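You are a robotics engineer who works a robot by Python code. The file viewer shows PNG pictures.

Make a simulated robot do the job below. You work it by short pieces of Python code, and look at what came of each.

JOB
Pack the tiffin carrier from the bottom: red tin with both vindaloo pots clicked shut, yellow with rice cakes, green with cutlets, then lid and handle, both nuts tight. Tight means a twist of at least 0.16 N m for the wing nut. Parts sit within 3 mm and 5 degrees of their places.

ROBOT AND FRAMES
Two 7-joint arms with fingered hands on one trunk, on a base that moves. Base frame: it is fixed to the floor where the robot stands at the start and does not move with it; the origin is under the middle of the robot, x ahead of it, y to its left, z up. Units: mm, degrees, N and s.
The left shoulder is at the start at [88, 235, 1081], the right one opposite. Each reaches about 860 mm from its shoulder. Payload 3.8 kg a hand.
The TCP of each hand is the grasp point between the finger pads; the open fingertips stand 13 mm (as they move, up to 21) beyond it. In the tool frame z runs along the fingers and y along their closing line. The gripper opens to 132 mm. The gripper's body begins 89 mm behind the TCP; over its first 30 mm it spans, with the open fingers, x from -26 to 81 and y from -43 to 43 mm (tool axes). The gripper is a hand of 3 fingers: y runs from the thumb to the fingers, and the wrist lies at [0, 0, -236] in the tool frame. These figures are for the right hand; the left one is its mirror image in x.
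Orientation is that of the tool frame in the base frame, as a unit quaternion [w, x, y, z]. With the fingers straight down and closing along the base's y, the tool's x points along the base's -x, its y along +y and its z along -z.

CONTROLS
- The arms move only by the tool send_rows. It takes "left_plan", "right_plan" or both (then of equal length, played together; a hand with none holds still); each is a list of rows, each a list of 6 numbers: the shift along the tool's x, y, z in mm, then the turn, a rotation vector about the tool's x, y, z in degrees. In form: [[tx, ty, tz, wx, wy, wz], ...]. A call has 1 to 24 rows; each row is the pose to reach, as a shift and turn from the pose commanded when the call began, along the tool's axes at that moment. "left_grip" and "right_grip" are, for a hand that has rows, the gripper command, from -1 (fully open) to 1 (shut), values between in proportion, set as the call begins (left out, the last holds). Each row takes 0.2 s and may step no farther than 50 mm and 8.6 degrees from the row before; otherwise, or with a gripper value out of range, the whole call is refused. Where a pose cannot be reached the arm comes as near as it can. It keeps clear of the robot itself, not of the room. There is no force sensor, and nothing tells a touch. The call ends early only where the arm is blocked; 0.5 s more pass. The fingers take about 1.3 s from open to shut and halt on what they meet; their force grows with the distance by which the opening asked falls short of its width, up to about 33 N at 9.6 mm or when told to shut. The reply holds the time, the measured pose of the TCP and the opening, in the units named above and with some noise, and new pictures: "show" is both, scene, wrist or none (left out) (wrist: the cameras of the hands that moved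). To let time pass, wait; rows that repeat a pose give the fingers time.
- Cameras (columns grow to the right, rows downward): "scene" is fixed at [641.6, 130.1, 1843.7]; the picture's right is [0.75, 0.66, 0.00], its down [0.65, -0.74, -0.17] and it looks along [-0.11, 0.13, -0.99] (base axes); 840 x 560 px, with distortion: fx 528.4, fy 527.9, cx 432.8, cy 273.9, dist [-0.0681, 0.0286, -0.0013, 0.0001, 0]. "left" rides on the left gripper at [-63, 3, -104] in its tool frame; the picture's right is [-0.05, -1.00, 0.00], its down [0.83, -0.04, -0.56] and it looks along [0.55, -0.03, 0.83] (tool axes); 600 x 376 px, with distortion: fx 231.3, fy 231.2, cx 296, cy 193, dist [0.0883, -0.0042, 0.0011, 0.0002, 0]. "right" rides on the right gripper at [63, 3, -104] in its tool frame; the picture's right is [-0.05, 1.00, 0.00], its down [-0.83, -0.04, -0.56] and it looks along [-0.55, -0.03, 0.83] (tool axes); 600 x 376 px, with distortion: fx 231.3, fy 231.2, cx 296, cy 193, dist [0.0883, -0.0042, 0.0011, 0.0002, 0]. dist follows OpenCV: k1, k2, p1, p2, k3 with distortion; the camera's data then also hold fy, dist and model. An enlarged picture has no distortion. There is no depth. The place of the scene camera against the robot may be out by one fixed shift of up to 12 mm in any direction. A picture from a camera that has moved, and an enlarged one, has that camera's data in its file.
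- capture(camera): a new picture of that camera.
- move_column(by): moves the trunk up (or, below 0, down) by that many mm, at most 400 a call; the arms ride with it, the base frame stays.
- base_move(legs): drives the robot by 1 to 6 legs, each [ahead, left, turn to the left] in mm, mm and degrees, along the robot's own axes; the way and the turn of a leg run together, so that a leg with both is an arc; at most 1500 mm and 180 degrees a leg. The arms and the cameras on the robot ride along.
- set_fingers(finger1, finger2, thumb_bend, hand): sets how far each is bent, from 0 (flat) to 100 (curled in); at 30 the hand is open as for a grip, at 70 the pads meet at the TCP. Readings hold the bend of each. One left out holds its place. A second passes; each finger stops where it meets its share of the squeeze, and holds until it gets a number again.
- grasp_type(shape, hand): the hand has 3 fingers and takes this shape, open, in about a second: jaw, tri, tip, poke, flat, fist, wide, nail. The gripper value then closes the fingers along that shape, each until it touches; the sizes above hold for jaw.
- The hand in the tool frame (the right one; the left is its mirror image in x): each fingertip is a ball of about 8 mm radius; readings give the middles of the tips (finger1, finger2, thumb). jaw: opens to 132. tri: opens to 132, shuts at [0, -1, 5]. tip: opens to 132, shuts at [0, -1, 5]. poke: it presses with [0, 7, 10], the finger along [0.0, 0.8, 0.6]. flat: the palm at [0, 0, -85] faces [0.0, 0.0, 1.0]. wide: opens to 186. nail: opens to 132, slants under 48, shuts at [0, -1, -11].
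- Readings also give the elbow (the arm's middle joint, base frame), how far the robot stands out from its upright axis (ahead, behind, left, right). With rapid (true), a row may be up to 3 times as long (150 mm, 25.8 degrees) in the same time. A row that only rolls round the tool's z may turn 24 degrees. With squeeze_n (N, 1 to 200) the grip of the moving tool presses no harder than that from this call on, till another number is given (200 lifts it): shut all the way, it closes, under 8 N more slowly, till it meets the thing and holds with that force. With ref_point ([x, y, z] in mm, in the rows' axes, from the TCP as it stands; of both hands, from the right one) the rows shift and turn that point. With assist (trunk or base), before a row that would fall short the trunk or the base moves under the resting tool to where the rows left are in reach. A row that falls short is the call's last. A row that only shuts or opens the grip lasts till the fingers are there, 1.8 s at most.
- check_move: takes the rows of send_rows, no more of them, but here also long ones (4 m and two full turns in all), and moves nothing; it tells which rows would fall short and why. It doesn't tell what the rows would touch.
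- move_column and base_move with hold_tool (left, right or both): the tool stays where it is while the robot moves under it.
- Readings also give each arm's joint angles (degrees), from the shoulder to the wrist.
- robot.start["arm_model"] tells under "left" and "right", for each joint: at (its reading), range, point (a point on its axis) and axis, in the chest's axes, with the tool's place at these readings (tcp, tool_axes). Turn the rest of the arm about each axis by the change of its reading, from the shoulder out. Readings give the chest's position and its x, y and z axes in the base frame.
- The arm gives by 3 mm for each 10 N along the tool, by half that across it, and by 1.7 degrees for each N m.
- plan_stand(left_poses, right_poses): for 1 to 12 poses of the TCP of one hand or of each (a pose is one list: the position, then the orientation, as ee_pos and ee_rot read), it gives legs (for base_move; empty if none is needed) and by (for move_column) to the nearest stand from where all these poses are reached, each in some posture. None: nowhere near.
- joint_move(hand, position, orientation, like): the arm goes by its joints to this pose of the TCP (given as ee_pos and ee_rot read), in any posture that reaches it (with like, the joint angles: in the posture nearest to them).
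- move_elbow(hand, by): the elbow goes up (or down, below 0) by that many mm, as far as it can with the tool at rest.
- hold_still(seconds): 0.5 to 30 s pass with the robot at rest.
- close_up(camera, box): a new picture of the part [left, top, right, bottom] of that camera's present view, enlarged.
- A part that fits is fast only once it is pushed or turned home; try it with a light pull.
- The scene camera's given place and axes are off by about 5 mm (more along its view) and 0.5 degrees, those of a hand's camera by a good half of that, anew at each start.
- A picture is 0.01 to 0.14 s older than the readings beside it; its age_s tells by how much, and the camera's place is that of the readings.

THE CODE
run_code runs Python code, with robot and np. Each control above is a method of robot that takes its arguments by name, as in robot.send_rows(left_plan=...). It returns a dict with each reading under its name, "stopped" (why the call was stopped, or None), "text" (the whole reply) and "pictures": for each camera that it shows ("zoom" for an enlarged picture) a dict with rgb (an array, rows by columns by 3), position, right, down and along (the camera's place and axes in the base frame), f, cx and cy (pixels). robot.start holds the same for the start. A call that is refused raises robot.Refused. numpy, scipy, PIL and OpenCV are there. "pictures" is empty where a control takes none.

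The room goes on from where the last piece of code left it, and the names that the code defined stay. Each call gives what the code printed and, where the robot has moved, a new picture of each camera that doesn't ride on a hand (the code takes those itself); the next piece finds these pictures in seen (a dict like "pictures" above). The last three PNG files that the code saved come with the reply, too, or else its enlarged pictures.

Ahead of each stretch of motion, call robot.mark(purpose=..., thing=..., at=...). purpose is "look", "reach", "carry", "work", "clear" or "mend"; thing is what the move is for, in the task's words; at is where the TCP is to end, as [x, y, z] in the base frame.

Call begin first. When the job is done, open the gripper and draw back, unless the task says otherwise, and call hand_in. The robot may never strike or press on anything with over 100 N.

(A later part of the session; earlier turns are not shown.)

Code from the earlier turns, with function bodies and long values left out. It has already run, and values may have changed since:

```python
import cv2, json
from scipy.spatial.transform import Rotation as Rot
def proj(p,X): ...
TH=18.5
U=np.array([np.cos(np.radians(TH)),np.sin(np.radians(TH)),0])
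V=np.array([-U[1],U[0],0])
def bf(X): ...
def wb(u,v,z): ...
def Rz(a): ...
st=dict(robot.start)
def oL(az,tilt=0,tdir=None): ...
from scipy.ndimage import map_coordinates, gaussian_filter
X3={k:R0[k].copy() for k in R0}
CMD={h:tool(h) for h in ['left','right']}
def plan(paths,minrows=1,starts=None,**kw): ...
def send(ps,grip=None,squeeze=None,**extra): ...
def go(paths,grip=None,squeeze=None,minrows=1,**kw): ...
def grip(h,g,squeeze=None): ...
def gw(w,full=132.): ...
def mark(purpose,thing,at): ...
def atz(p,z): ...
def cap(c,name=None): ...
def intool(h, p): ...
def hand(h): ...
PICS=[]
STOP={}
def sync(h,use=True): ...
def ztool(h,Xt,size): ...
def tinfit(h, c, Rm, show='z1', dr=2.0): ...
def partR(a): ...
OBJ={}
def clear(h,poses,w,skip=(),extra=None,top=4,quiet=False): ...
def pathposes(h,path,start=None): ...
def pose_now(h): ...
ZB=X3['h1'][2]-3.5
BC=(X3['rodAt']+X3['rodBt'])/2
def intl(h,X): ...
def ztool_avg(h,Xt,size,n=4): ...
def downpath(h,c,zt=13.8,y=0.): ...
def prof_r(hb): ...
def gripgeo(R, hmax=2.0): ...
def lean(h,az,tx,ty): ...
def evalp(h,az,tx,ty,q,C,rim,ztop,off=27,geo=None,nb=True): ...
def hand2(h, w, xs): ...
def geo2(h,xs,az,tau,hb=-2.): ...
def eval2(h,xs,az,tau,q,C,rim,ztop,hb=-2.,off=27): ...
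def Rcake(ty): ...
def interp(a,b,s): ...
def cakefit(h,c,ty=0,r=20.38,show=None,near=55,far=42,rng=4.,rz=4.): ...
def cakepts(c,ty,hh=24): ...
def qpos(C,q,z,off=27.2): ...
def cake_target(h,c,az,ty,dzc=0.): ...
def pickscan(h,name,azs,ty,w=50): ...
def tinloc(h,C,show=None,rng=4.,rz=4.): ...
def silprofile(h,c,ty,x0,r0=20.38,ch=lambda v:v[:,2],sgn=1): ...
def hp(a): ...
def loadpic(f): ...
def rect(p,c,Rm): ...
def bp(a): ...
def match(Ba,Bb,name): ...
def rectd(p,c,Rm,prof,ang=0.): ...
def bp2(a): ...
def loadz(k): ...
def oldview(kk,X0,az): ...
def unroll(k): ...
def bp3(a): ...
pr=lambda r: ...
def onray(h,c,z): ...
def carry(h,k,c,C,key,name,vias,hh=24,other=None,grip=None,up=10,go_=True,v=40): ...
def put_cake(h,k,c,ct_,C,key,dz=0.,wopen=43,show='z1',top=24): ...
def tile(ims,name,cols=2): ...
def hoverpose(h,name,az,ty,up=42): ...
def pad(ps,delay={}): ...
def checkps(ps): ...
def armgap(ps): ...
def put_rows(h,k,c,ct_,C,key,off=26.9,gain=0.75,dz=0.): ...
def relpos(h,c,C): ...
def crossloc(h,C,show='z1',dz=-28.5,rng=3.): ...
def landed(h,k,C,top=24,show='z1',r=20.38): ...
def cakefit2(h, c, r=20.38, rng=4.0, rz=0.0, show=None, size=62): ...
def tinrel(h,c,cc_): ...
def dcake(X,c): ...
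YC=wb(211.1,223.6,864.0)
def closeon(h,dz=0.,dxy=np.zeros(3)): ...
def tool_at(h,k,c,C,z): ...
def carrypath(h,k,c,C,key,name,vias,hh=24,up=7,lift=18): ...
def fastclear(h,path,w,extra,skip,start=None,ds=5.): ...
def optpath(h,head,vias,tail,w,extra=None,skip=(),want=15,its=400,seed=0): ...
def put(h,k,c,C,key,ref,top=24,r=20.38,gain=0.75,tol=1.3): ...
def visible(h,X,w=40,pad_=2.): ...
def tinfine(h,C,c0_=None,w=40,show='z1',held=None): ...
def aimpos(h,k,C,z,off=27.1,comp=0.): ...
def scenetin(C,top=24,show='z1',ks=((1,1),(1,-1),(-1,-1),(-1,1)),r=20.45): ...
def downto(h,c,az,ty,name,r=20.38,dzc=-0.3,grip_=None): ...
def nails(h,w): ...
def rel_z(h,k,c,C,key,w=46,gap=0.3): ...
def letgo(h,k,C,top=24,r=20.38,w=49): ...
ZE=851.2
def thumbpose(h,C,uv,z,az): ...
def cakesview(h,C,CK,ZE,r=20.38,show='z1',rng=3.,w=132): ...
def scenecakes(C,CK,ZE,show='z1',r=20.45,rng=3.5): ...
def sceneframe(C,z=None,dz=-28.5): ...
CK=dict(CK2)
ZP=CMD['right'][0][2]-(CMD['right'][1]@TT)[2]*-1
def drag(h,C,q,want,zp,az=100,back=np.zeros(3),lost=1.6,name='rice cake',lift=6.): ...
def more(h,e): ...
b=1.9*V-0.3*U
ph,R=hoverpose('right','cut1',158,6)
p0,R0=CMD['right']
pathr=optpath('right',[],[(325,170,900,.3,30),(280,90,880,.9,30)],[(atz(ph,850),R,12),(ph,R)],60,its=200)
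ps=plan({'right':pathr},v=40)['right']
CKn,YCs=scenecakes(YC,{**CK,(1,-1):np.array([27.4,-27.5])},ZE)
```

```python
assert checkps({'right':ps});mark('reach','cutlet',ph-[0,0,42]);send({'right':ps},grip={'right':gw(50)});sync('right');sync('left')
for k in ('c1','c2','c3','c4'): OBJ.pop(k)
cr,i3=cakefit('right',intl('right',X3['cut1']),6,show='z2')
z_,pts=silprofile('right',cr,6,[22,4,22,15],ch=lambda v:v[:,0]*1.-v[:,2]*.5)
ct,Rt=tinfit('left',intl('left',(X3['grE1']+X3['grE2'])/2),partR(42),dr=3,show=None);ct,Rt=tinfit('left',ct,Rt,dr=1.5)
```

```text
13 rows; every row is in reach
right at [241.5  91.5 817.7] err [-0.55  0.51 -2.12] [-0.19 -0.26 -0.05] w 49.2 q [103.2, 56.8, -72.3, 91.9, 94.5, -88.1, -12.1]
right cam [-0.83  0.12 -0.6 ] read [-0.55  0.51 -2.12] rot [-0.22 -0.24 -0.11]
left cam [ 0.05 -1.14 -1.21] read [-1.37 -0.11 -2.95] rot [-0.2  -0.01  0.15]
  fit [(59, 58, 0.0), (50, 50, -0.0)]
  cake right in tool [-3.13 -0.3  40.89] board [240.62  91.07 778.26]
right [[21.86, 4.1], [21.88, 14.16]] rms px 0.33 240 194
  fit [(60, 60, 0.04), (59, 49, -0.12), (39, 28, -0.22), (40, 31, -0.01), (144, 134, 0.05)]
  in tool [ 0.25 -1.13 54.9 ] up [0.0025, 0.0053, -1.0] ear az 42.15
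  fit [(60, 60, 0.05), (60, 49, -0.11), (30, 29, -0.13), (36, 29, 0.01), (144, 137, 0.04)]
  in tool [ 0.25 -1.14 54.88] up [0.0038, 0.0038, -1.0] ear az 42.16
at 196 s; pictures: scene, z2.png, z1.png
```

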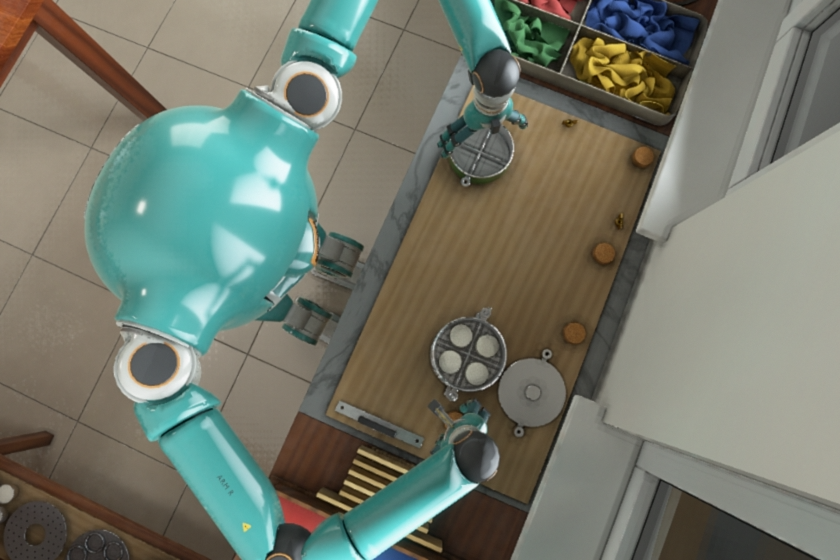

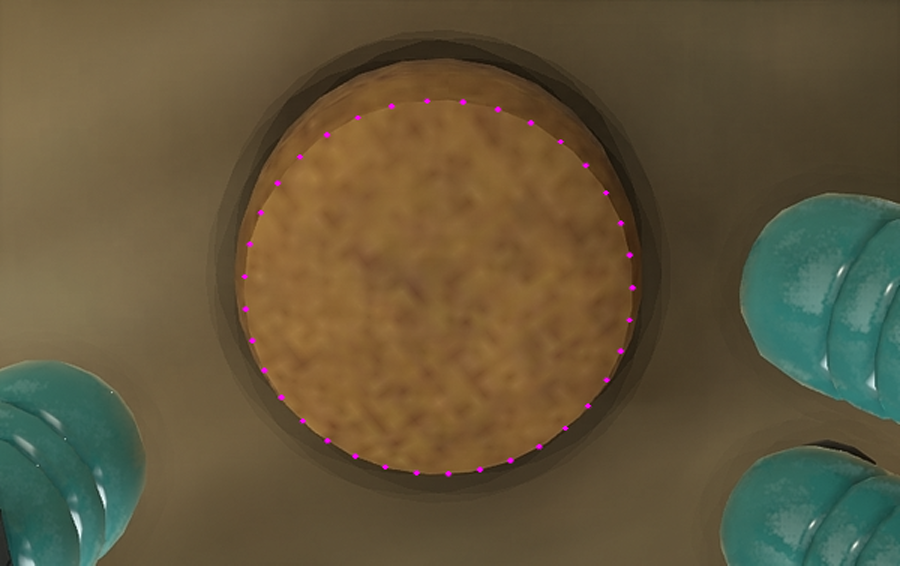

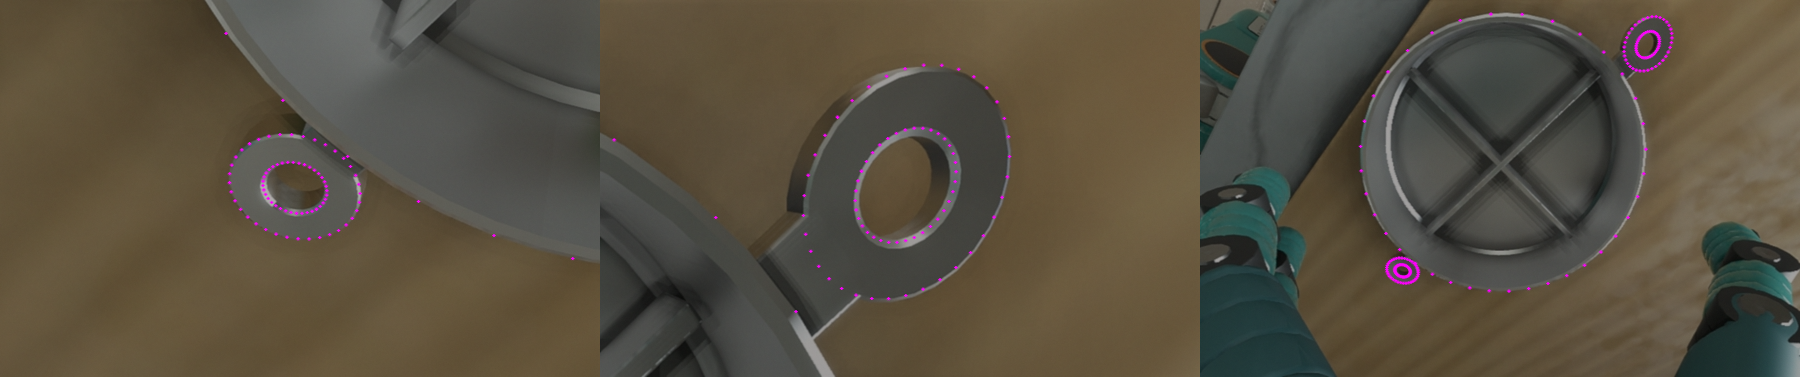

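```python
T=pose_now('left');w_=CMD['left'][0]+T[1]@ct;Rg=CMD['left'][1];pgl=w_-T[1]@np.array([0,-0.5,-7.6]);p0=CMD['left'][0]
pathl=[(atz(pgl,p0[2]-12),Rg,8),(pgl,Rg)];clear('left',pathposes('left',pathl),152,top=5)
pg,Rg2,cgr=cake_target('right',cr,158,6,-0.8);pathr=[(atz(pg,CMD['right'][0][2]-14),Rg2,8),(pg,Rg2)];clear('right',pathposes('right',pathr),50,skip=('cut1',),extra=nails('right',50))
ps=plan({'left':pathl,'right':pathr},v=16,v1=3,ad=4);assert checkps(ps)
mark('reach','green tin',pgl);send(ps);hand('left');sync('left');sync('right');print(st['left_elbow'],bf(np.array(st['left_elbow'])))
ct,Rt=tinfit('left',np.array([0,-0.5,-7.6]),Rt,dr=2);cr,i3=cakefit('right',cgr,6,show='z2');print(cgr)
```

```text
clear left [('gr', 3.9), ('board', 23.6), ('grE1', 36.8), ('grE2', 49.1), ('nut1', 99.8)]
  clear right [('board', 1.3), ('rodAt', 10.2), ('yel', 13.4), ('stack', 14.1)]
6 rows; every row is in reach
left at [ 75.8 633.9 785.8] err [-0.75 -0.49 -1.58] [-0.13 -0.04  0.05] w 150.0 q [85.7, 112.6, -80.0, 132.1, -89.5, 62.5, 84.4]
right at [239.8  90.  777.7] err [-1.15 -0.17  0.39] [ 0.05  0.08 -0.06] w 49.2 q [101.0, 56.4, -75.1, 91.5, 92.7, -83.6, -12.9]
left clock 197.8 w 150.0 bend [21.0, 21.0, 18.0] [[-12.5, 84.2, 0.2], [12.1, 83.2, 0.1], [0.5, -84.3, -2.2]]
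left cam [-0.05  0.15  0.15] read [-0.75 -0.49 -1.58] rot [-0.15 -0.01  0.1 ]
right cam [-0.44 -1.51  0.87] read [-1.15 -0.17  0.39] rot [ 0.12  0.09 -0.12]
[165.1, 624.8, 1163.8] [-136.81  796.83 1163.8 ]
  fit [(60, 58, -0.02), (60, 48, -0.02), (31, 29, -0.03), (39, 31, 0.02), (96, 87, 0.02)]
  in tool [-0.43 -0.36 -5.78] up [-0.0004, 0.0056, -1.0] ear az 42.24
  fit [(56, 55, -0.01), (50, 50, -0.0)]
  cake right in tool [ 0.78  2.51 -0.55] board [240.85  92.18 778.29]
[ 0.58  0.99 -0.52]
at 198 s; pictures: scene, z1.png, z2.png
```

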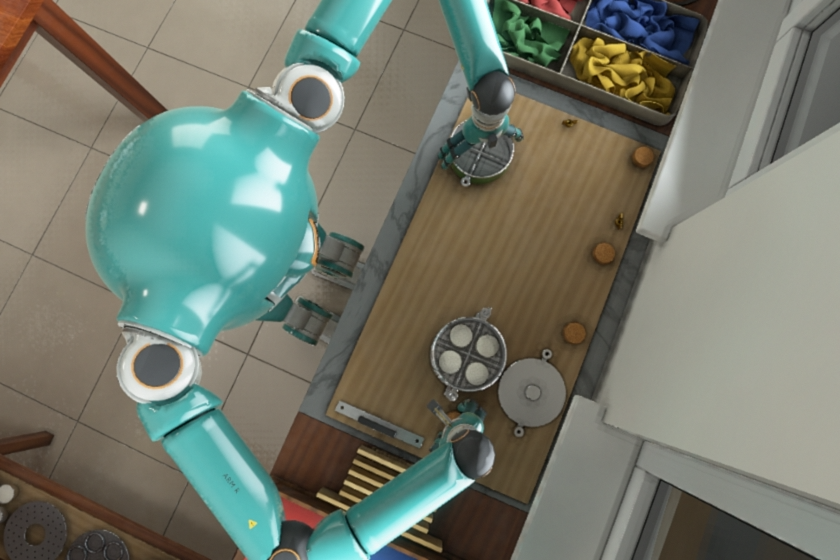

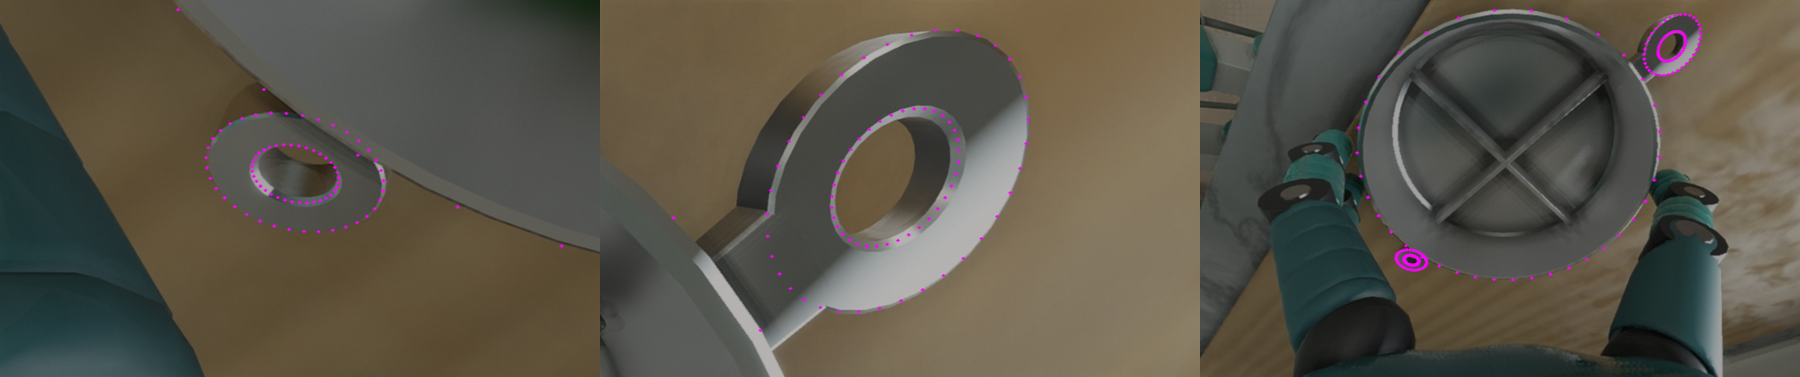

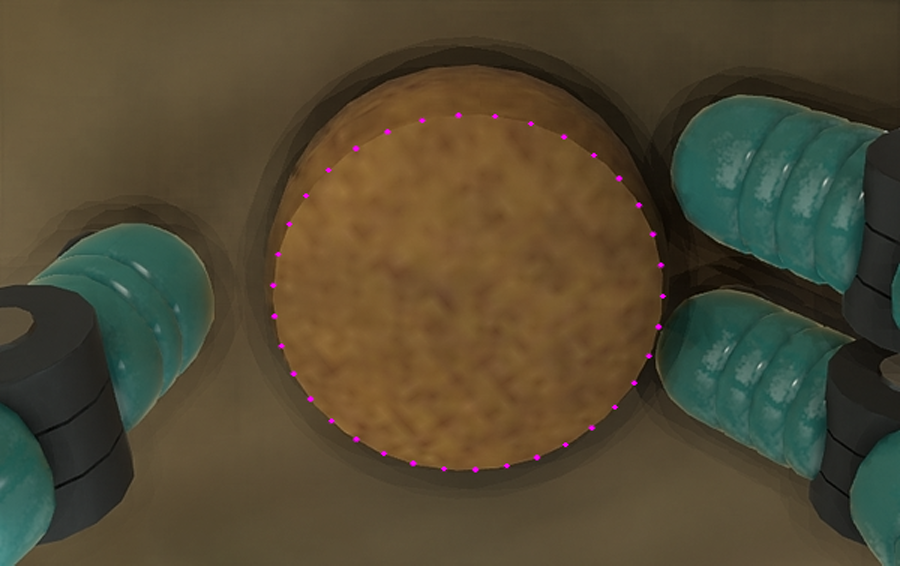

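```python
p0,R0=CMD['left'];mark('carry','green tin',atz(BC,890))
send({'left':[(p0-[0,0,1.7],R0)]*4},grip={'left':gw(119,186)},squeeze=200);hand('left')
closeon('right');sync('left',False)
ct,Rt=tinfit('left',ct+[0.7,0,-0.5],Rt,dr=2.5,show=None)
pl0,Rl0=CMD['left'];pr0,Rr0=CMD['right']
send({'left':[(pl0+[0,0,d],Rl0) for d in (3,9,18,27)],'right':[(pr0+[0,0,d],Rr0) for d in (3,9,18,27)]});hand('left');hand('right');sync('left');sync('right')
ct,Rt=tinfit('left',ct,Rt,dr=2.5);c1,i1=cakefit('right',cr-[0,1.5,0],6,rng=2.5,rz=2,show='z2');cr=onray('right',c1,-0.55);print(cr)
```

```text
left at [ 76.2 634.6 787.7] err [-0.46  0.41  2.18] [-0.09 -0.04  0.02] w 133.8 q [85.6, 112.8, -80.0, 132.1, -89.5, 62.4, 84.2]
left clock 198.9 w 133.8 bend [29.0, 29.0, 29.0] [[-12.3, 75.3, 3.3], [12.2, 74.8, 4.3], [0.1, -78.5, 3.1]]
right at [239.6  89.9 777.9] err [-1.27 -0.33  0.41] [ 0.12  0.05 -0.15] w 37.7 q [101.0, 56.4, -75.1, 91.5, 92.7, -83.6, -12.8]
right clock 200.0 w 37.7 bend [59.0, 59.0, 59.0] [[11.5, 27.6, 5.1], [-12.4, 26.9, 5.5], [0.2, -27.4, 4.7]]
left cam [ 0.22 -0.46  1.57] read [-0.36  0.61  2.38] rot [ 0.08 -0.11  0.01]
  fit [(60, 56, -0.03), (60, 46, -0.01), (30, 28, -0.03), (39, 33, 0.02), (101, 76, 0.0)]
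  in tool [ 0.56 -0.16 -5.58] up [0.0057, -0.0031, -1.0] ear az 42.22
left at [ 74.6 635.  813.1] err [-2.16  0.21  0.58] [ 0.24 -0.13  0.02] w 127.6 q [87.6, 115.4, -77.1, 133.2, -85.9, 65.7, 82.9]
right at [240.   89.1 804.8] err [-0.67 -0.93  0.31] [ 0.12  0.05 -0.26] w 36.8 q [103.0, 57.3, -73.6, 92.1, 94.6, -86.4, -12.5]
left clock 201.5 w 127.6 bend [35.0, 35.0, 31.0] [[-12.2, 66.3, 6.9], [12.1, 66.1, 6.9], [0.7, -66.8, 7.5]]
right clock 201.5 w 36.8 bend [59.0, 59.0, 59.0] [[11.5, 27.6, 5.1], [-12.4, 26.9, 5.5], [0.3, -26.1, 4.3]]
left cam [-1.53  0.06  1.6 ] read [-2.16  0.21  0.58] rot [ 0.24 -0.14  0.09]
right cam [ 0.54 -0.39  0.71] read [-0.67 -0.93  0.31] rot [ 0.1   0.06 -0.24]
  fit [(51, 31, -0.13), (49, 21, 0.04), (32, 25, 0.05), (27, 23, 0.01), (65, 39, -0.0)]
  in tool [ 1.92  1.12 -6.4 ] up [0.0477, -0.0072, -0.9988] ear az 41.21
  fit [(56, 49, 0.0), (50, 50, 0.0)]
  cake right in tool [ 1.15  1.49 -0.52] board [240.36  91.26 805.34]
[ 1.16  1.49 -0.55]
at 201 s; pictures: scene, z1.png, z2.png
```

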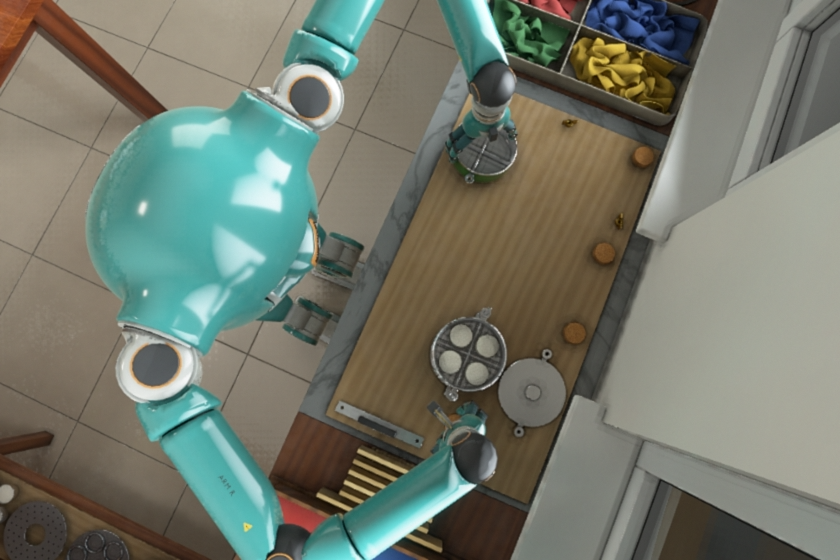

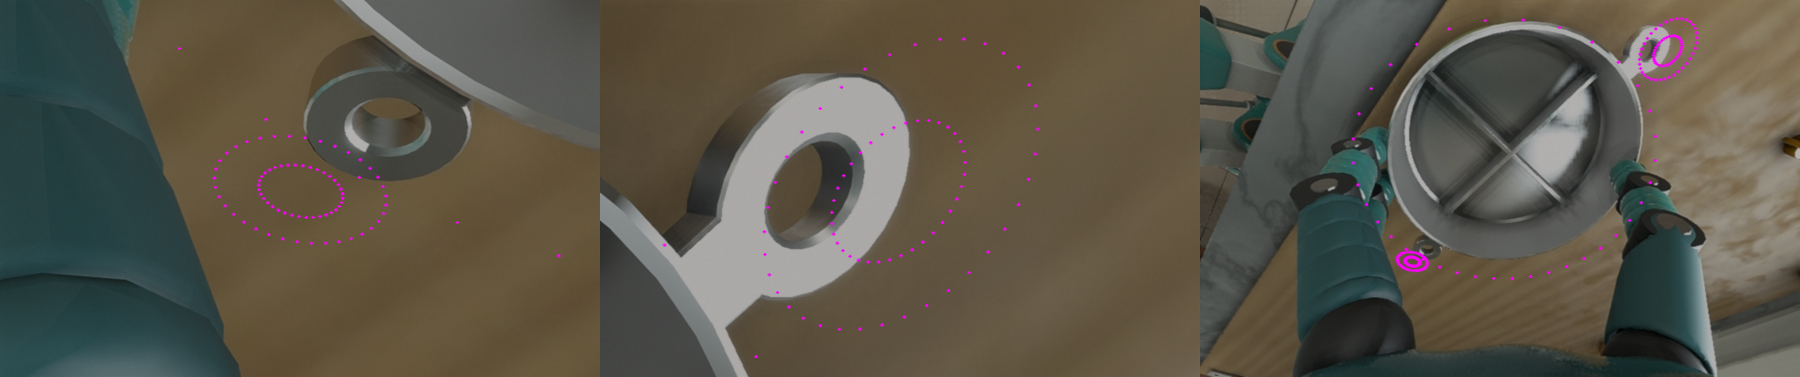

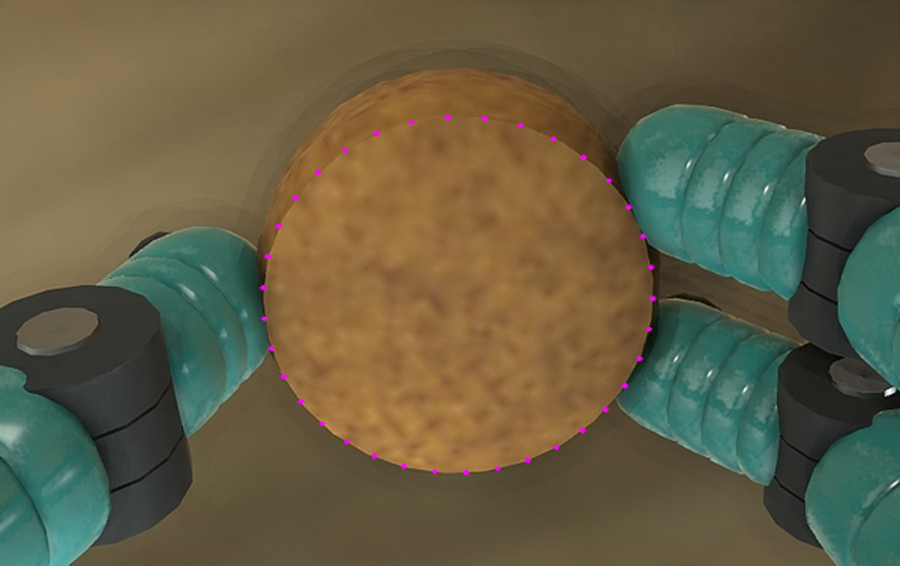

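```python
pL=intool('left',cap('left','z2'))
z=ztool('left',np.array([0,0,15.]),200);im=gaussian_filter(z['rgb'].astype(float),(1,1,0));gy_,gx_=np.gradient(im,axis=(0,1));G=np.minimum(np.sqrt((gx_**2+gy_**2).sum(2)),10)
A=np.radians(np.arange(0,360,4));pts=np.vstack([np.c_[67.9*np.cos(A),67.9*np.sin(A),6+0*A]]+[np.c_[s*82+9.4*np.cos(A[::2]),9.4*np.sin(A[::2]),0*A[::2]] for s in (1,-1)])
from scipy.optimize import differential_evolution
def f(x):
    Rm=partR(x[5])@Rot.from_rotvec(np.radians([x[3],x[4],0])).as_matrix();uv=proj(z,x[:3]+pts@Rm.T);return -map_coordinates(G,[uv[:,1],uv[:,0]],order=1).mean()
s=differential_evolution(f,[(-6,6),(-6,6),(2,24),(-10,10),(-10,10),(37,47)],seed=1,popsize=25,maxiter=150,tol=1e-4);print(s.x,s.fun)
ct,Rt=tinfit('left',s.x[:3],partR(s.x[5])@Rot.from_rotvec(np.radians([s.x[3],s.x[4],0])).as_matrix(),dr=1.5)
T=pose_now('left');B=T[0]+(ct+np.c_[66*np.cos(A),66*np.sin(A),-35.3+0*A]@Rt.T)@T[1].T;print('bottom z',B[:,2].min(),B[:,2].max(),'centre',bf(T[0]+T[1]@ct))
```

```text
[ 2.41 -6.   12.83 -5.86 -4.27 41.95] -8.467695180922263
  fit [(58, 52, -0.08), (60, 51, -0.04), (33, 31, -0.03), (38, 36, 0.09), (82, 79, -0.02)]
  in tool [ 1.75 -7.38 12.94] up [-0.0148, -0.1247, -0.9921] ear az 42.3
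bottom z 756.8823998147191 773.1389898291981 centre [ 82.55 637.93 800.04]
at 201 s; pictures: z2.png, z1.png
```

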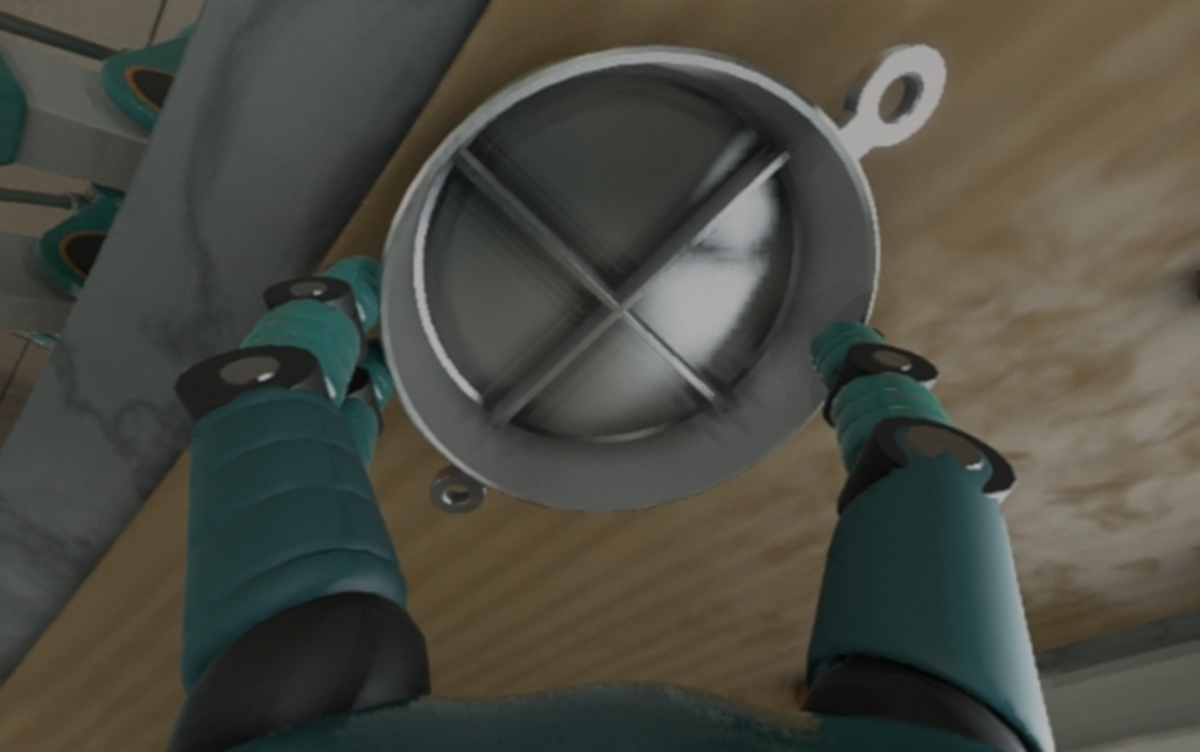

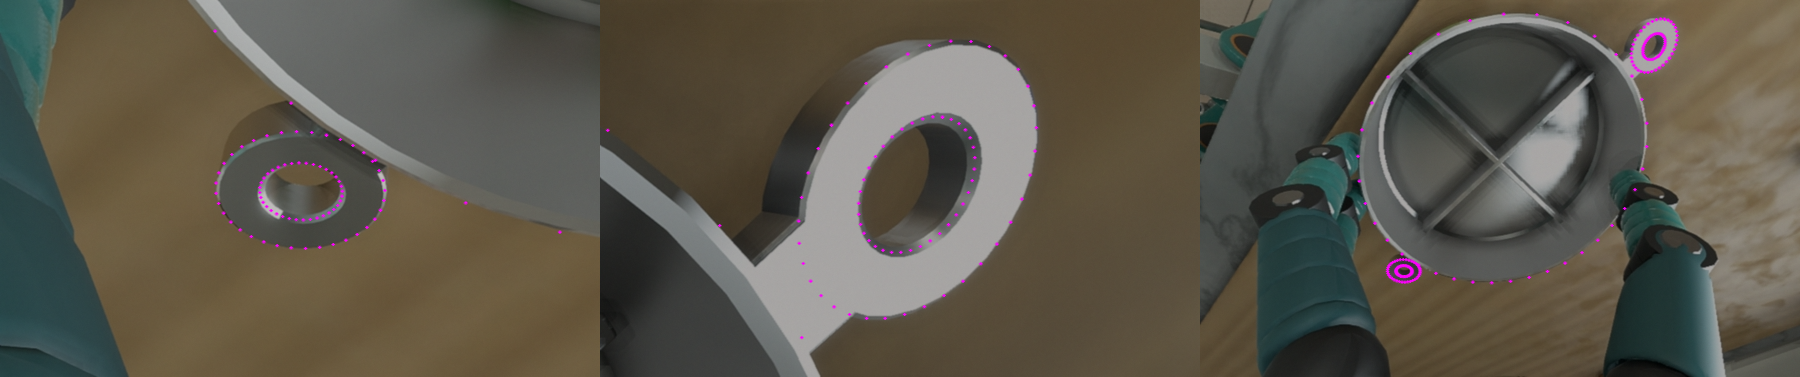

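```python
L=[(i,pid,bf(np.array(p['position'])).round(0).tolist()) for i,(h,pid,p) in enumerate(PICS) if h=='left'];print(L[-22:])
print(robot.capture(camera='left')['text'][:1500])
```

```text
[(45, 45, [233.0, 483.0, 917.0]), (46, 46, [166.0, 268.0, 1056.0]), (47, 47, [167.0, 269.0, 1029.0]), (48, 48, [166.0, 267.0, 957.0]), (49, 49, [166.0, 268.0, 958.0]), (50, 50, [164.0, 268.0, 989.0]), (51, 51, [352.0, 480.0, 946.0]), (53, 52, [350.0, 479.0, 900.0]), (56, 55, [341.0, 493.0, 883.0]), (59, 58, [340.0, 493.0, 911.0]), (61, 59, [343.0, 490.0, 875.0]), (64, 60, [343.0, 490.0, 875.0]), (65, 62, [343.0, 490.0, 899.0]), (74, 70, [192.0, 254.0, 974.0]), (76, 71, [192.0, 255.0, 966.0]), (77, 72, [192.0, 255.0, 967.0]), (78, 73, [105.0, 602.0, 1029.0]), (82, 75, [32.0, 679.0, 952.0]), (101, 94, [32.0, 679.0, 952.0]), (102, 95, [34.0, 681.0, 891.0]), (104, 97, [33.0, 680.0, 891.0]), (105, 98, [31.0, 680.0, 918.0])]
taken
at 201 s; pictures: none, as the robot has not moved
```

```python
a=PICS[46][2]['rgb'];b=PICS[104][2]['rgb'];c_=PICS[102][2]['rgb']
tile([cv2.resize((255*(q[120:330,120:500]/255.)**.7).astype(np.uint8),None,fx=2.3,fy=2.3,interpolation=cv2.INTER_CUBIC) for q in (a,b,c_)],'z1',2)
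```

```text
at 201 s; pictures: z1.png
```

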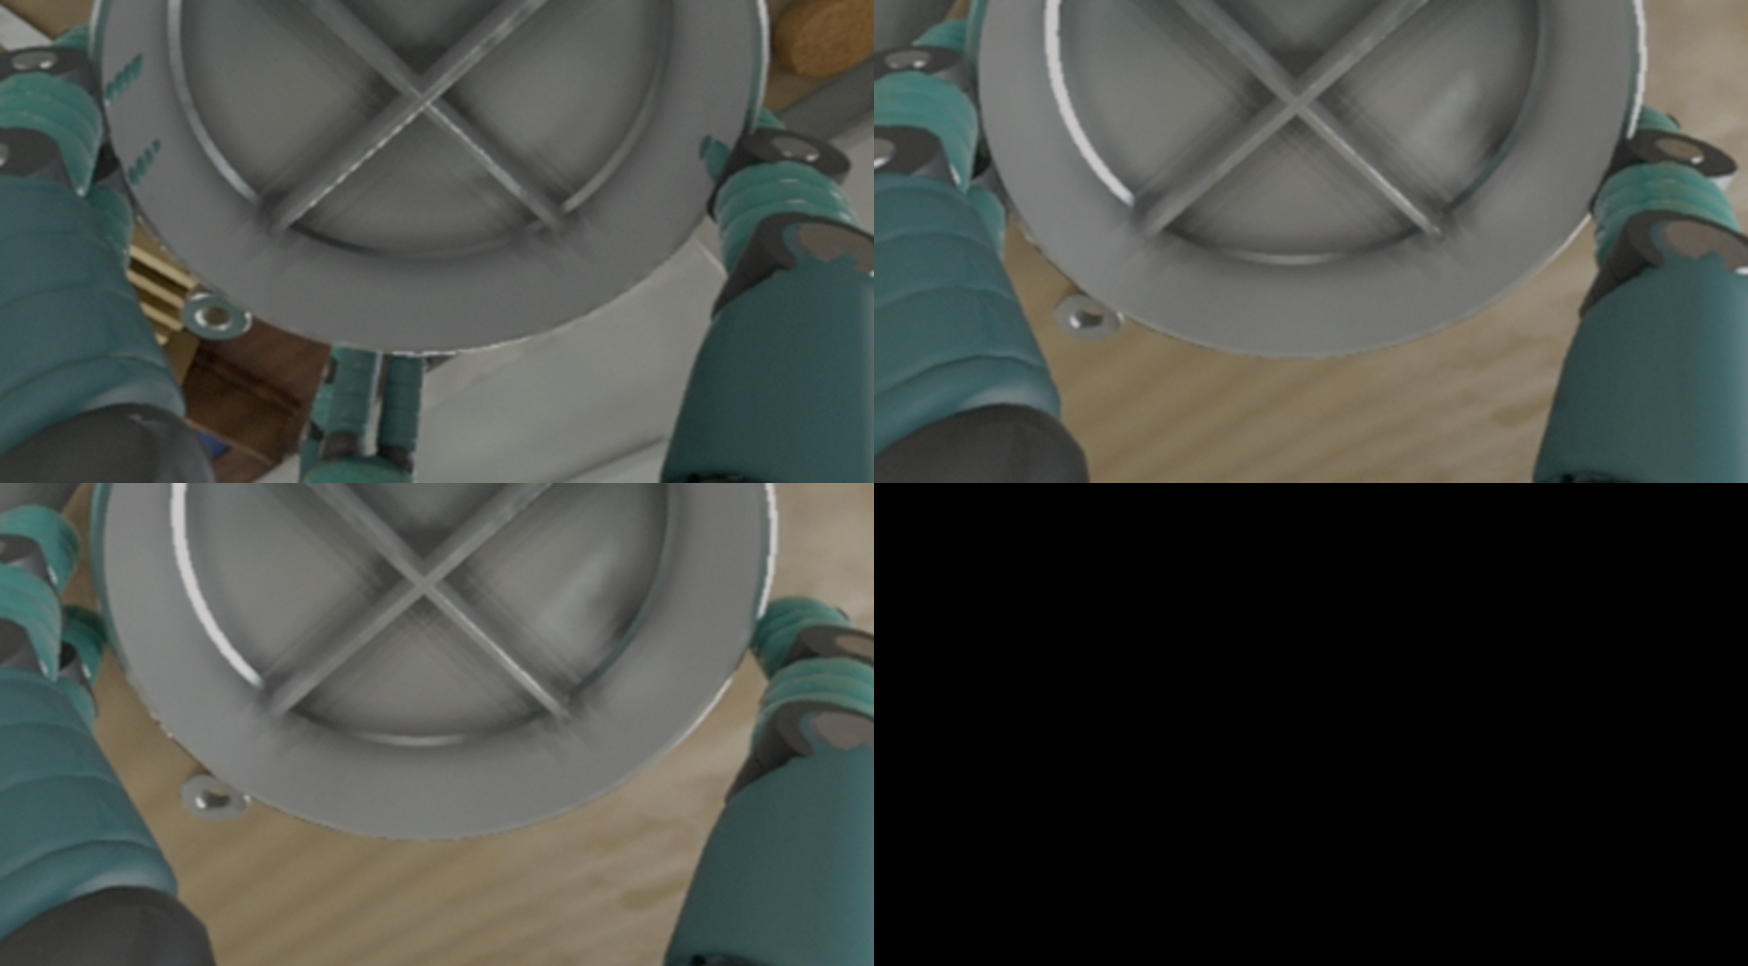

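```python
T=pose_now('left');up=T[1]@Rt[:,2];ax=np.cross(up,[0,0,1]);ang_=np.arcsin(np.linalg.norm(ax));ax/=np.linalg.norm(ax);piv=B[np.argmin(B[:,2])];p0,R0=CMD['left'];print(np.degrees(ang_),bf(piv))
def rotabout(p,R,piv,rv): Q=Rot.from_rotvec(rv).as_matrix();return piv+Q@(p-piv),Q@R
ps=[rotabout(p0,R0,piv,ax*ang_*s) for s in (.25,.6,.85,.97)]
mark('mend','green tin',ps[-1][0]);assert checkps({'left':ps});send({'left':ps},squeeze=200);hand('left')
grip('left',gw(154,186));hand('left');sync('left')
T=pose_now('left');cw=piv+Rot.from_rotvec(ax*ang_).as_matrix()@(STOP['l98']['cam'][0]*0+p0+R0@ct-piv);print(bf(cw))
Rw=T[1].T@Rot.from_rotvec(ax*ang_).as_matrix()@R0@Rt
ct,Rt=tinfit('left',intl('left',cw),Rw,dr=3,show=None);ct,Rt=tinfit('left',ct,Rt,dr=1.5);print(bf(T[0]+T[1]@ct),T[1]@Rt[:,2])
```

```text
7.0742984520288905 [123.42 683.41 756.88]
4 rows; every row is in reach
left at [ 70.4 629.6 803.6] err [-1.61 -0.56 -0.48] [-0.04  0.11 -0.16] w 109.9 q [85.7, 114.2, -76.9, 139.3, -97.5, 65.7, 93.7]
left clock 202.8 w 109.9 bend [36.0, 35.0, 37.0] [[-11.7, 64.2, 6.1], [11.4, 65.6, 5.0], [0.3, -65.2, 5.6]]
left at [ 70.5 629.7 803.8] err [-1.61 -0.46 -0.28] [-0.01  0.21 -0.04] w 151.0 q [85.8, 114.2, -76.9, 139.3, -97.4, 65.7, 93.6]
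left clock 204.0 w 151.0 bend [20.0, 20.0, 19.0] [[-12.9, 84.7, -0.6], [11.5, 84.9, -1.6], [-0.6, -86.4, -1.7]]
left cam [-2.19  0.05  1.69] read [-1.61 -0.46 -0.28] rot [-0.03  0.17 -0.08]
[ 79.81 634.1  791.83]
  fit [(47, 18, 0.01), (51, 19, 0.02), (34, 23, 0.05), (33, 25, -0.09), (76, 44, 0.05)]
  in tool [ 2.23 -8.37 14.18] up [-0.0023, -0.1416, -0.9899] ear az 42.25
  fit [(49, 20, 0.09), (47, 22, -0.02), (34, 33, 0.02), (35, 32, -0.07), (82, 58, -0.04)]
  in tool [ 2.65 -8.14 14.18] up [0.0148, -0.1436, -0.9895] ear az 42.04
[ 80.29 634.27 791.15] [0.04 0.01 1.  ]
at 204 s; pictures: scene, z1.png
```

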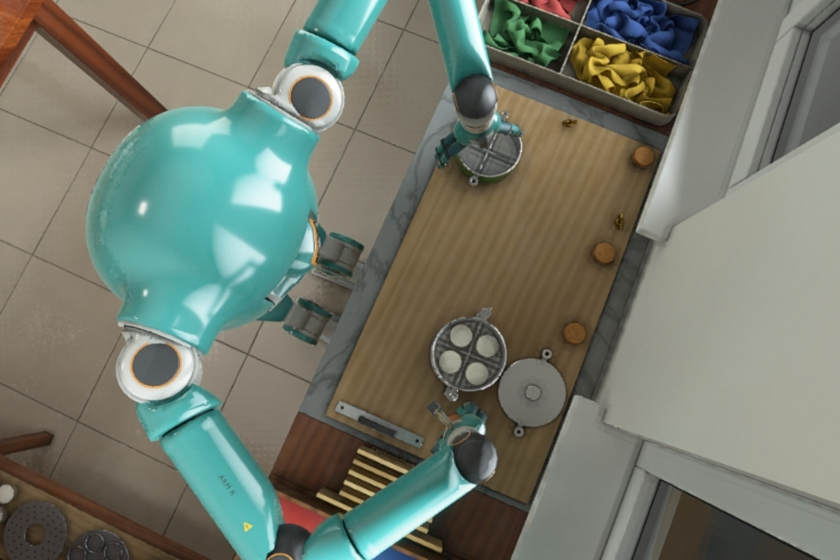

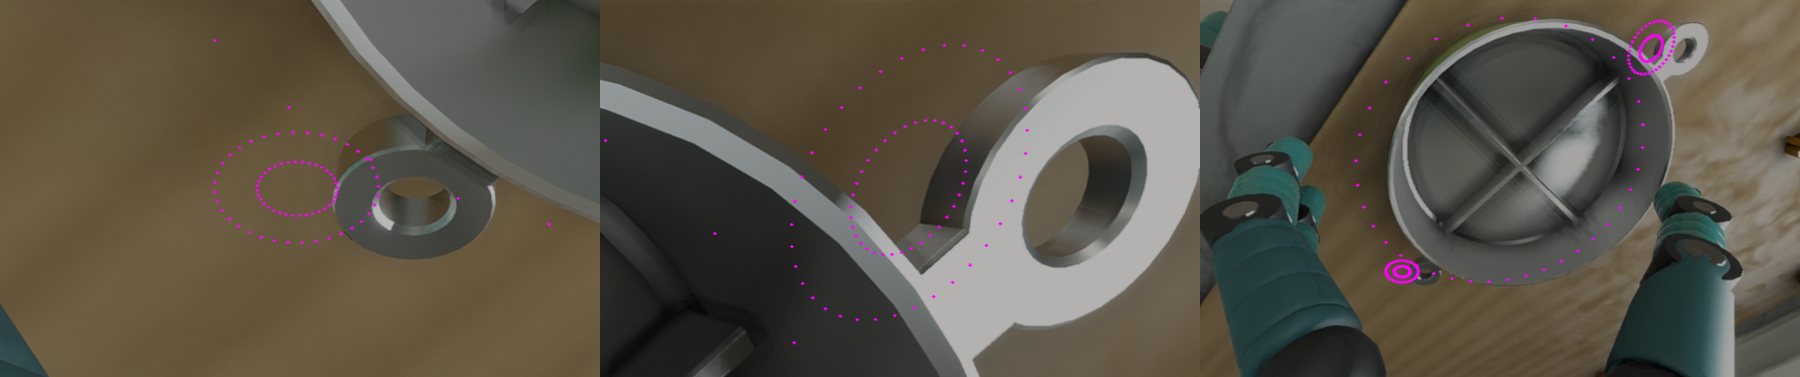

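```python
def tinsearch(h,cw,azw,rng=25):
    T=pose_now(h);z=ztool(h,intl(h,cw),230);im=gaussian_filter(z['rgb'].astype(float),(1.2,1.2,0));gy_,gx_=np.gradient(im,axis=(0,1));G=np.minimum(np.sqrt((gx_**2+gy_**2).sum(2)),10)
    A=np.radians(np.arange(0,360,4));pts=np.vstack([np.c_[67.9*np.cos(A),67.9*np.sin(A),6+0*A]]+[np.c_[s*82+9.4*np.cos(A[::2]),9.4*np.sin(A[::2]),0*A[::2]] for s in (1,-1)])
    def f(x): uv=proj(z,(cw+x[:3]+pts@Rz(TH+azw+x[3]).T-T[0])@T[1]);return -map_coordinates(G,[uv[:,1],uv[:,0]],order=1).mean()
    s=differential_evolution(f,[(-rng,rng),(-rng,rng),(-3,3),(-8,8)],seed=1,popsize=30,maxiter=150,tol=1e-4);print(s.x,s.fun)
    return tinfit(h,intl(h,cw+s.x[:3]),T[1].T@Rz(TH+azw+s.x[3]),dr=1.5)
ct,Rt=tinsearch('left',wb(88,642,792.5),268.4);T=pose_now('left');cw=T[0]+T[1]@ct;ex=T[1]@Rt[:,0];eaz=np.degrees(np.arctan2(ex@V,ex@U));print(bf(cw),T[1]@Rt[:,2],eaz)
```

```text
[1.94 1.32 0.61 0.14] -8.419397515706843
  fit [(59, 48, -0.05), (60, 50, -0.03), (34, 30, 0.03), (38, 38, 0.13), (93, 75, -0.02)]
  in tool [  2.43 -22.22  13.32] up [-0.0106, -0.134, -0.9909] ear az 42.14
[ 90.73 643.42 793.62] [0.01 0.01 1.  ] -91.917254440998
at 204 s; pictures: z1.png
```

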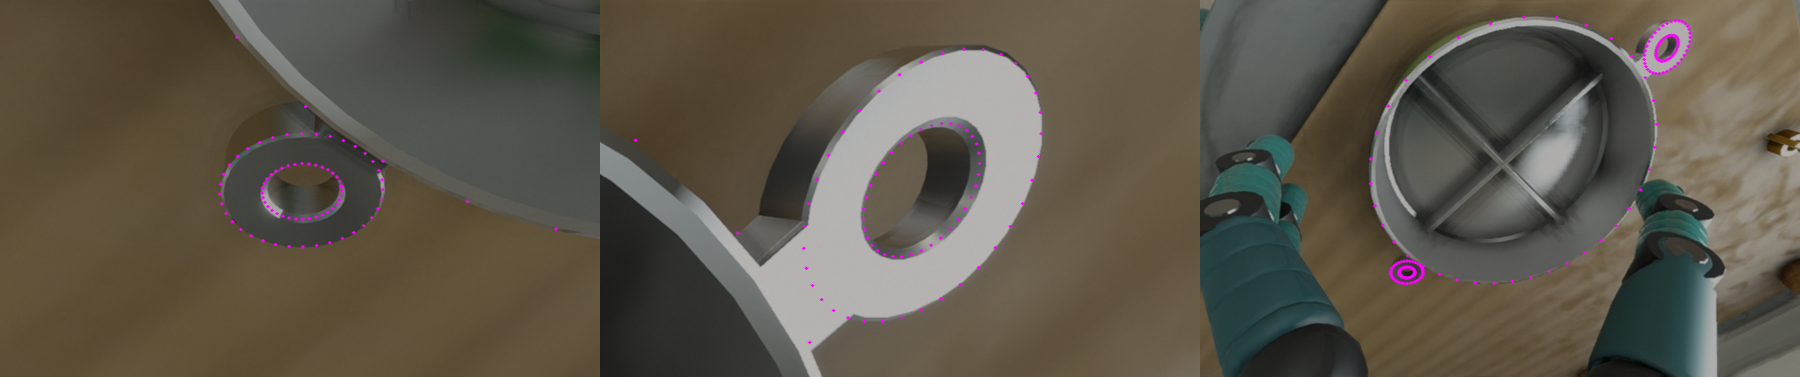

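```python
OBJ['gr']=(atz(cw,795),68,ZB,799.5,66);OBJ['grE1']=(cw+82*ex,9.5,780,793.5,None);OBJ['grE2']=(cw-82*ex,9.5,780,793.5,None)
Rg=oL(eaz+180+42);p0,R0=CMD['left'];pgl=p0+T[1]@ct-Rg@np.array([0,-0.5,-7.8])
pathl=[(atz(pgl,813),Rg,6),(pgl,Rg)];o=clear('left',pathposes('left',pathl),152,top=4);assert o[0][1]>1.5
mark('mend','green tin',pgl);go({'left':pathl},v=16,v1=3,ad=4);hand('left');sync('left')
ct,Rt=tinfit('left',np.array([0,-0.5,-7.6]),partR(42),dr=2.5)
```

```text
clear left [('gr', 3.6), ('board', 21.9), ('grE1', 36.7), ('grE2', 46.3)]
left at [ 89.2 643.6 783.4] err [-1.86  0.06 -2.18] [ 0.03  0.11 -0.02] w 151.0 q [83.9, 111.3, -78.0, 128.9, -88.8, 63.0, 81.8]
left clock 205.8 w 151.0 bend [20.0, 20.0, 19.0] [[-12.9, 84.7, -0.6], [11.5, 84.9, -1.6], [-0.6, -86.4, -1.7]]
left cam [-1.46 -0.79 -2.17] read [-1.86  0.06 -2.18] rot [ 0.02  0.2  -0.01]
  fit [(60, 52, 0.0), (60, 48, 0.02), (33, 28, -0.07), (36, 36, 0.13), (101, 76, -0.05)]
  in tool [ 1.02 -1.61 -8.33] up [0.0049, -0.0132, -0.9999] ear az 41.68
at 206 s; pictures: scene, z1.png
```

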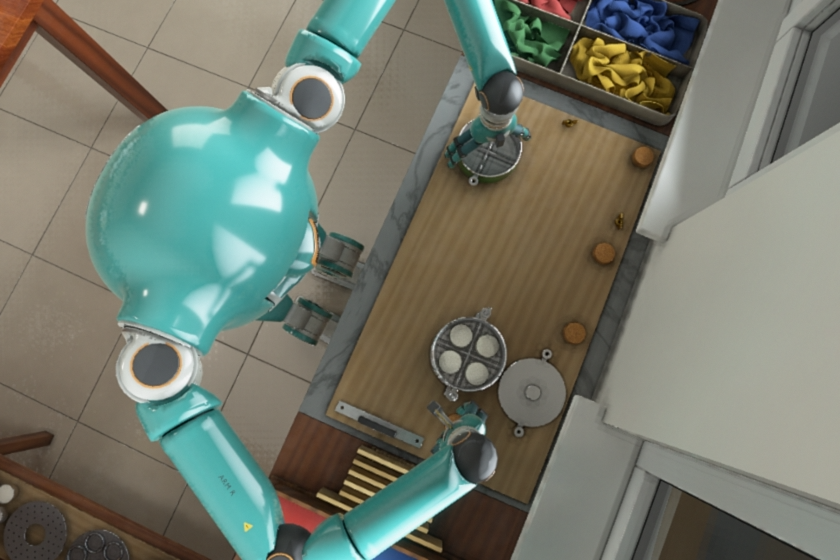

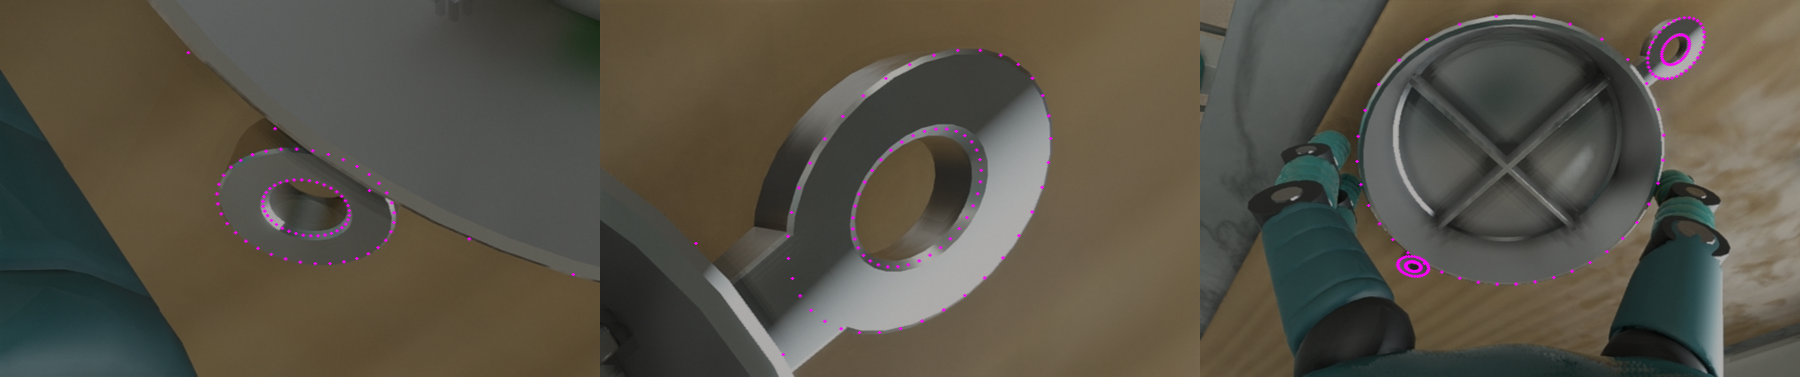

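```python
mark('carry','green tin',atz(BC,890))
r=grip('left',gw(119,186),squeeze=200);hand('left');sync('left',False)
ct,Rt=tinfit('left',ct+[0,1.2,1.2],Rt,dr=2.5);print(r['text'][:700])
```

```text
left at [ 88.7 642.  784.6] err [-1.53 -1.58 -0.76] [ 0.03  0.06 -0.02] w 134.7 q [84.0, 111.3, -77.9, 128.8, -88.7, 63.1, 81.6]
left clock 206.9 w 134.7 bend [27.0, 28.0, 31.0] [[-11.9, 78.3, 3.2], [12.2, 75.9, 3.4], [-0.1, -77.7, 2.2]]
left cam [-1.13 -0.67 -0.19] read [-1.53 -1.58 -0.76] rot [ 0.03  0.11 -0.05]
  fit [(60, 49, -0.01), (60, 52, 0.04), (33, 30, -0.02), (37, 31, 0.12), (99, 80, -0.04)]
  in tool [ 0.98 -0.47 -7.27] up [0.0055, -0.015, -0.9999] ear az 41.8
clock: 206.9
left_ee_pos: [428.1, 549.5, 784.6]
left_ee_rot: [0.0, 0.963, -0.271, -0.001]
left_width: 134.7
left_shape: wide
left_bend: [27.0, 28.0, 31.0]
left_fingertips: [[-11.9, 78.3, 3.2], [12.2, 75.9, 3.4], [-0.1, -77.7, 2.2]]
left_joint angles: [84.0, 111.3, -77.9, 128.8, -88.7, 63.1, 81.6]
left_elbow: [172.8, 627.5, 1154.8]
right_ee_pos: [746.9, 73.3, 804.6]
right_ee_rot: [-0.053, 0.031, 0.998, 0.004]
right_width: 36.8
right_shape: jaw
right_bend: [59.0, 59.0, 59.0]
right_fingertips: [[11.5, 27.6, 5.1], [-12.4, 26.9, 5.5], [0.3, -26.1, 4.3]]
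right_joint angles: [103.0, 57.3, -73.6, 92.1, 94.6, -86.4, -12.5]
right_elbow: [663.3, -206.4, 1066.7]
left joints allow a turn about the tool's
at 207 s; pictures: scene, z1.png
```

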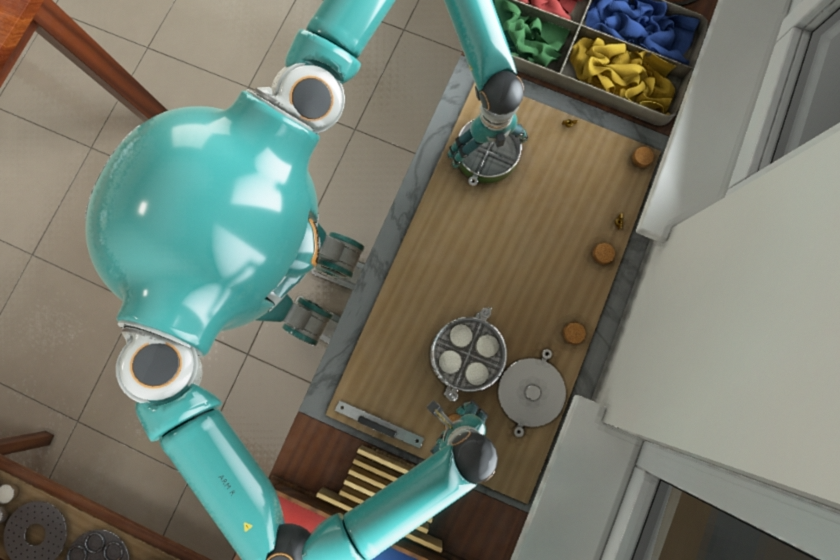

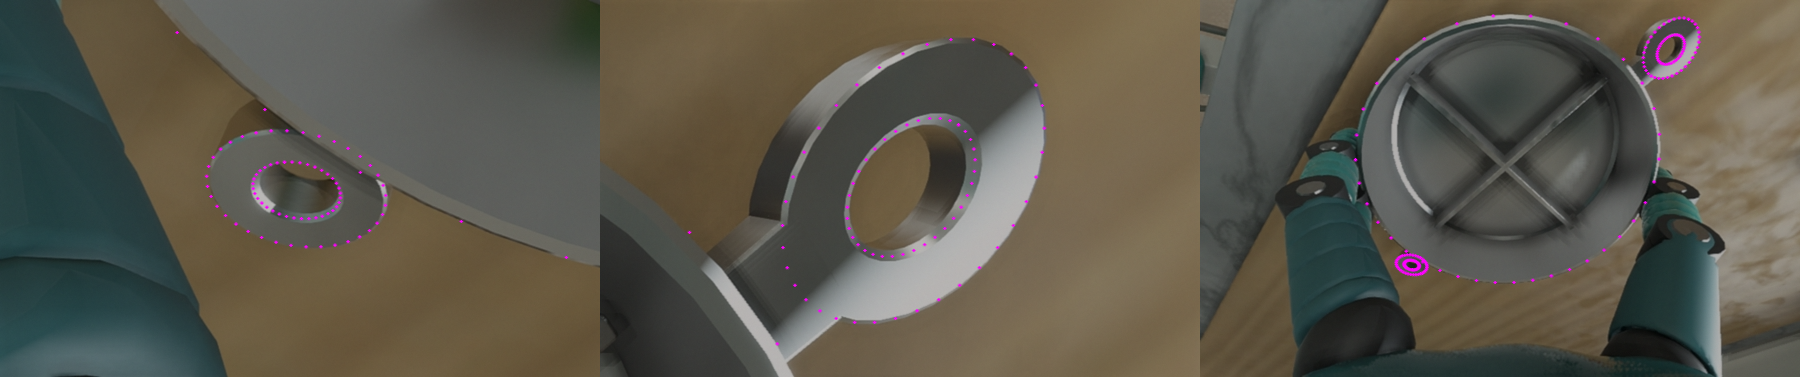

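```python
print([(i,pid,bf(np.array(p['position'])).round(0).tolist()) for i,(h,pid,p) in enumerate(PICS) if h=='left' and 36<i<47])
idx=[i for i,(h,pid,p) in enumerate(PICS) if h=='left' and 36<i<46][-3:]+[len(PICS)-1]
tile([cv2.resize((255*(PICS[i][2]['rgb'][120:330,120:500]/255.)**.7).astype(np.uint8),None,fx=2.3,fy=2.3,interpolation=cv2.INTER_CUBIC) for i in idx],'z1',2);print(idx);print(r['text'][700:])
```

```text
[(37, 37, [59.0, 195.0, 918.0]), (38, 38, [60.0, 193.0, 923.0]), (39, 39, [84.0, 239.0, 963.0]), (40, 40, [207.0, 252.0, 940.0]), (41, 41, [204.0, 252.0, 929.0]), (42, 42, [237.0, 484.0, 955.0]), (43, 43, [233.0, 482.0, 889.0]), (44, 44, [233.0, 482.0, 891.0]), (45, 45, [233.0, 483.0, 917.0]), (46, 46, [166.0, 268.0, 1056.0])]
[43, 44, 45, 109]
 z of: [250.0, -90.0]
trunk travel left (down, up): [-374.0, 108.0]
robot x, y, heading: [196.7, 66.1, 16.6]
stands out: [607.0, 280.0, 622.0, 461.0]
chest position: [236.6, 78.3, 1071.9]
chest axes: [[0.8544, 0.2527, -0.4541], [-0.2836, 0.9589, 0.0001], [0.4355, 0.1287, 0.8909]]
at 207 s; pictures: z1.png
```

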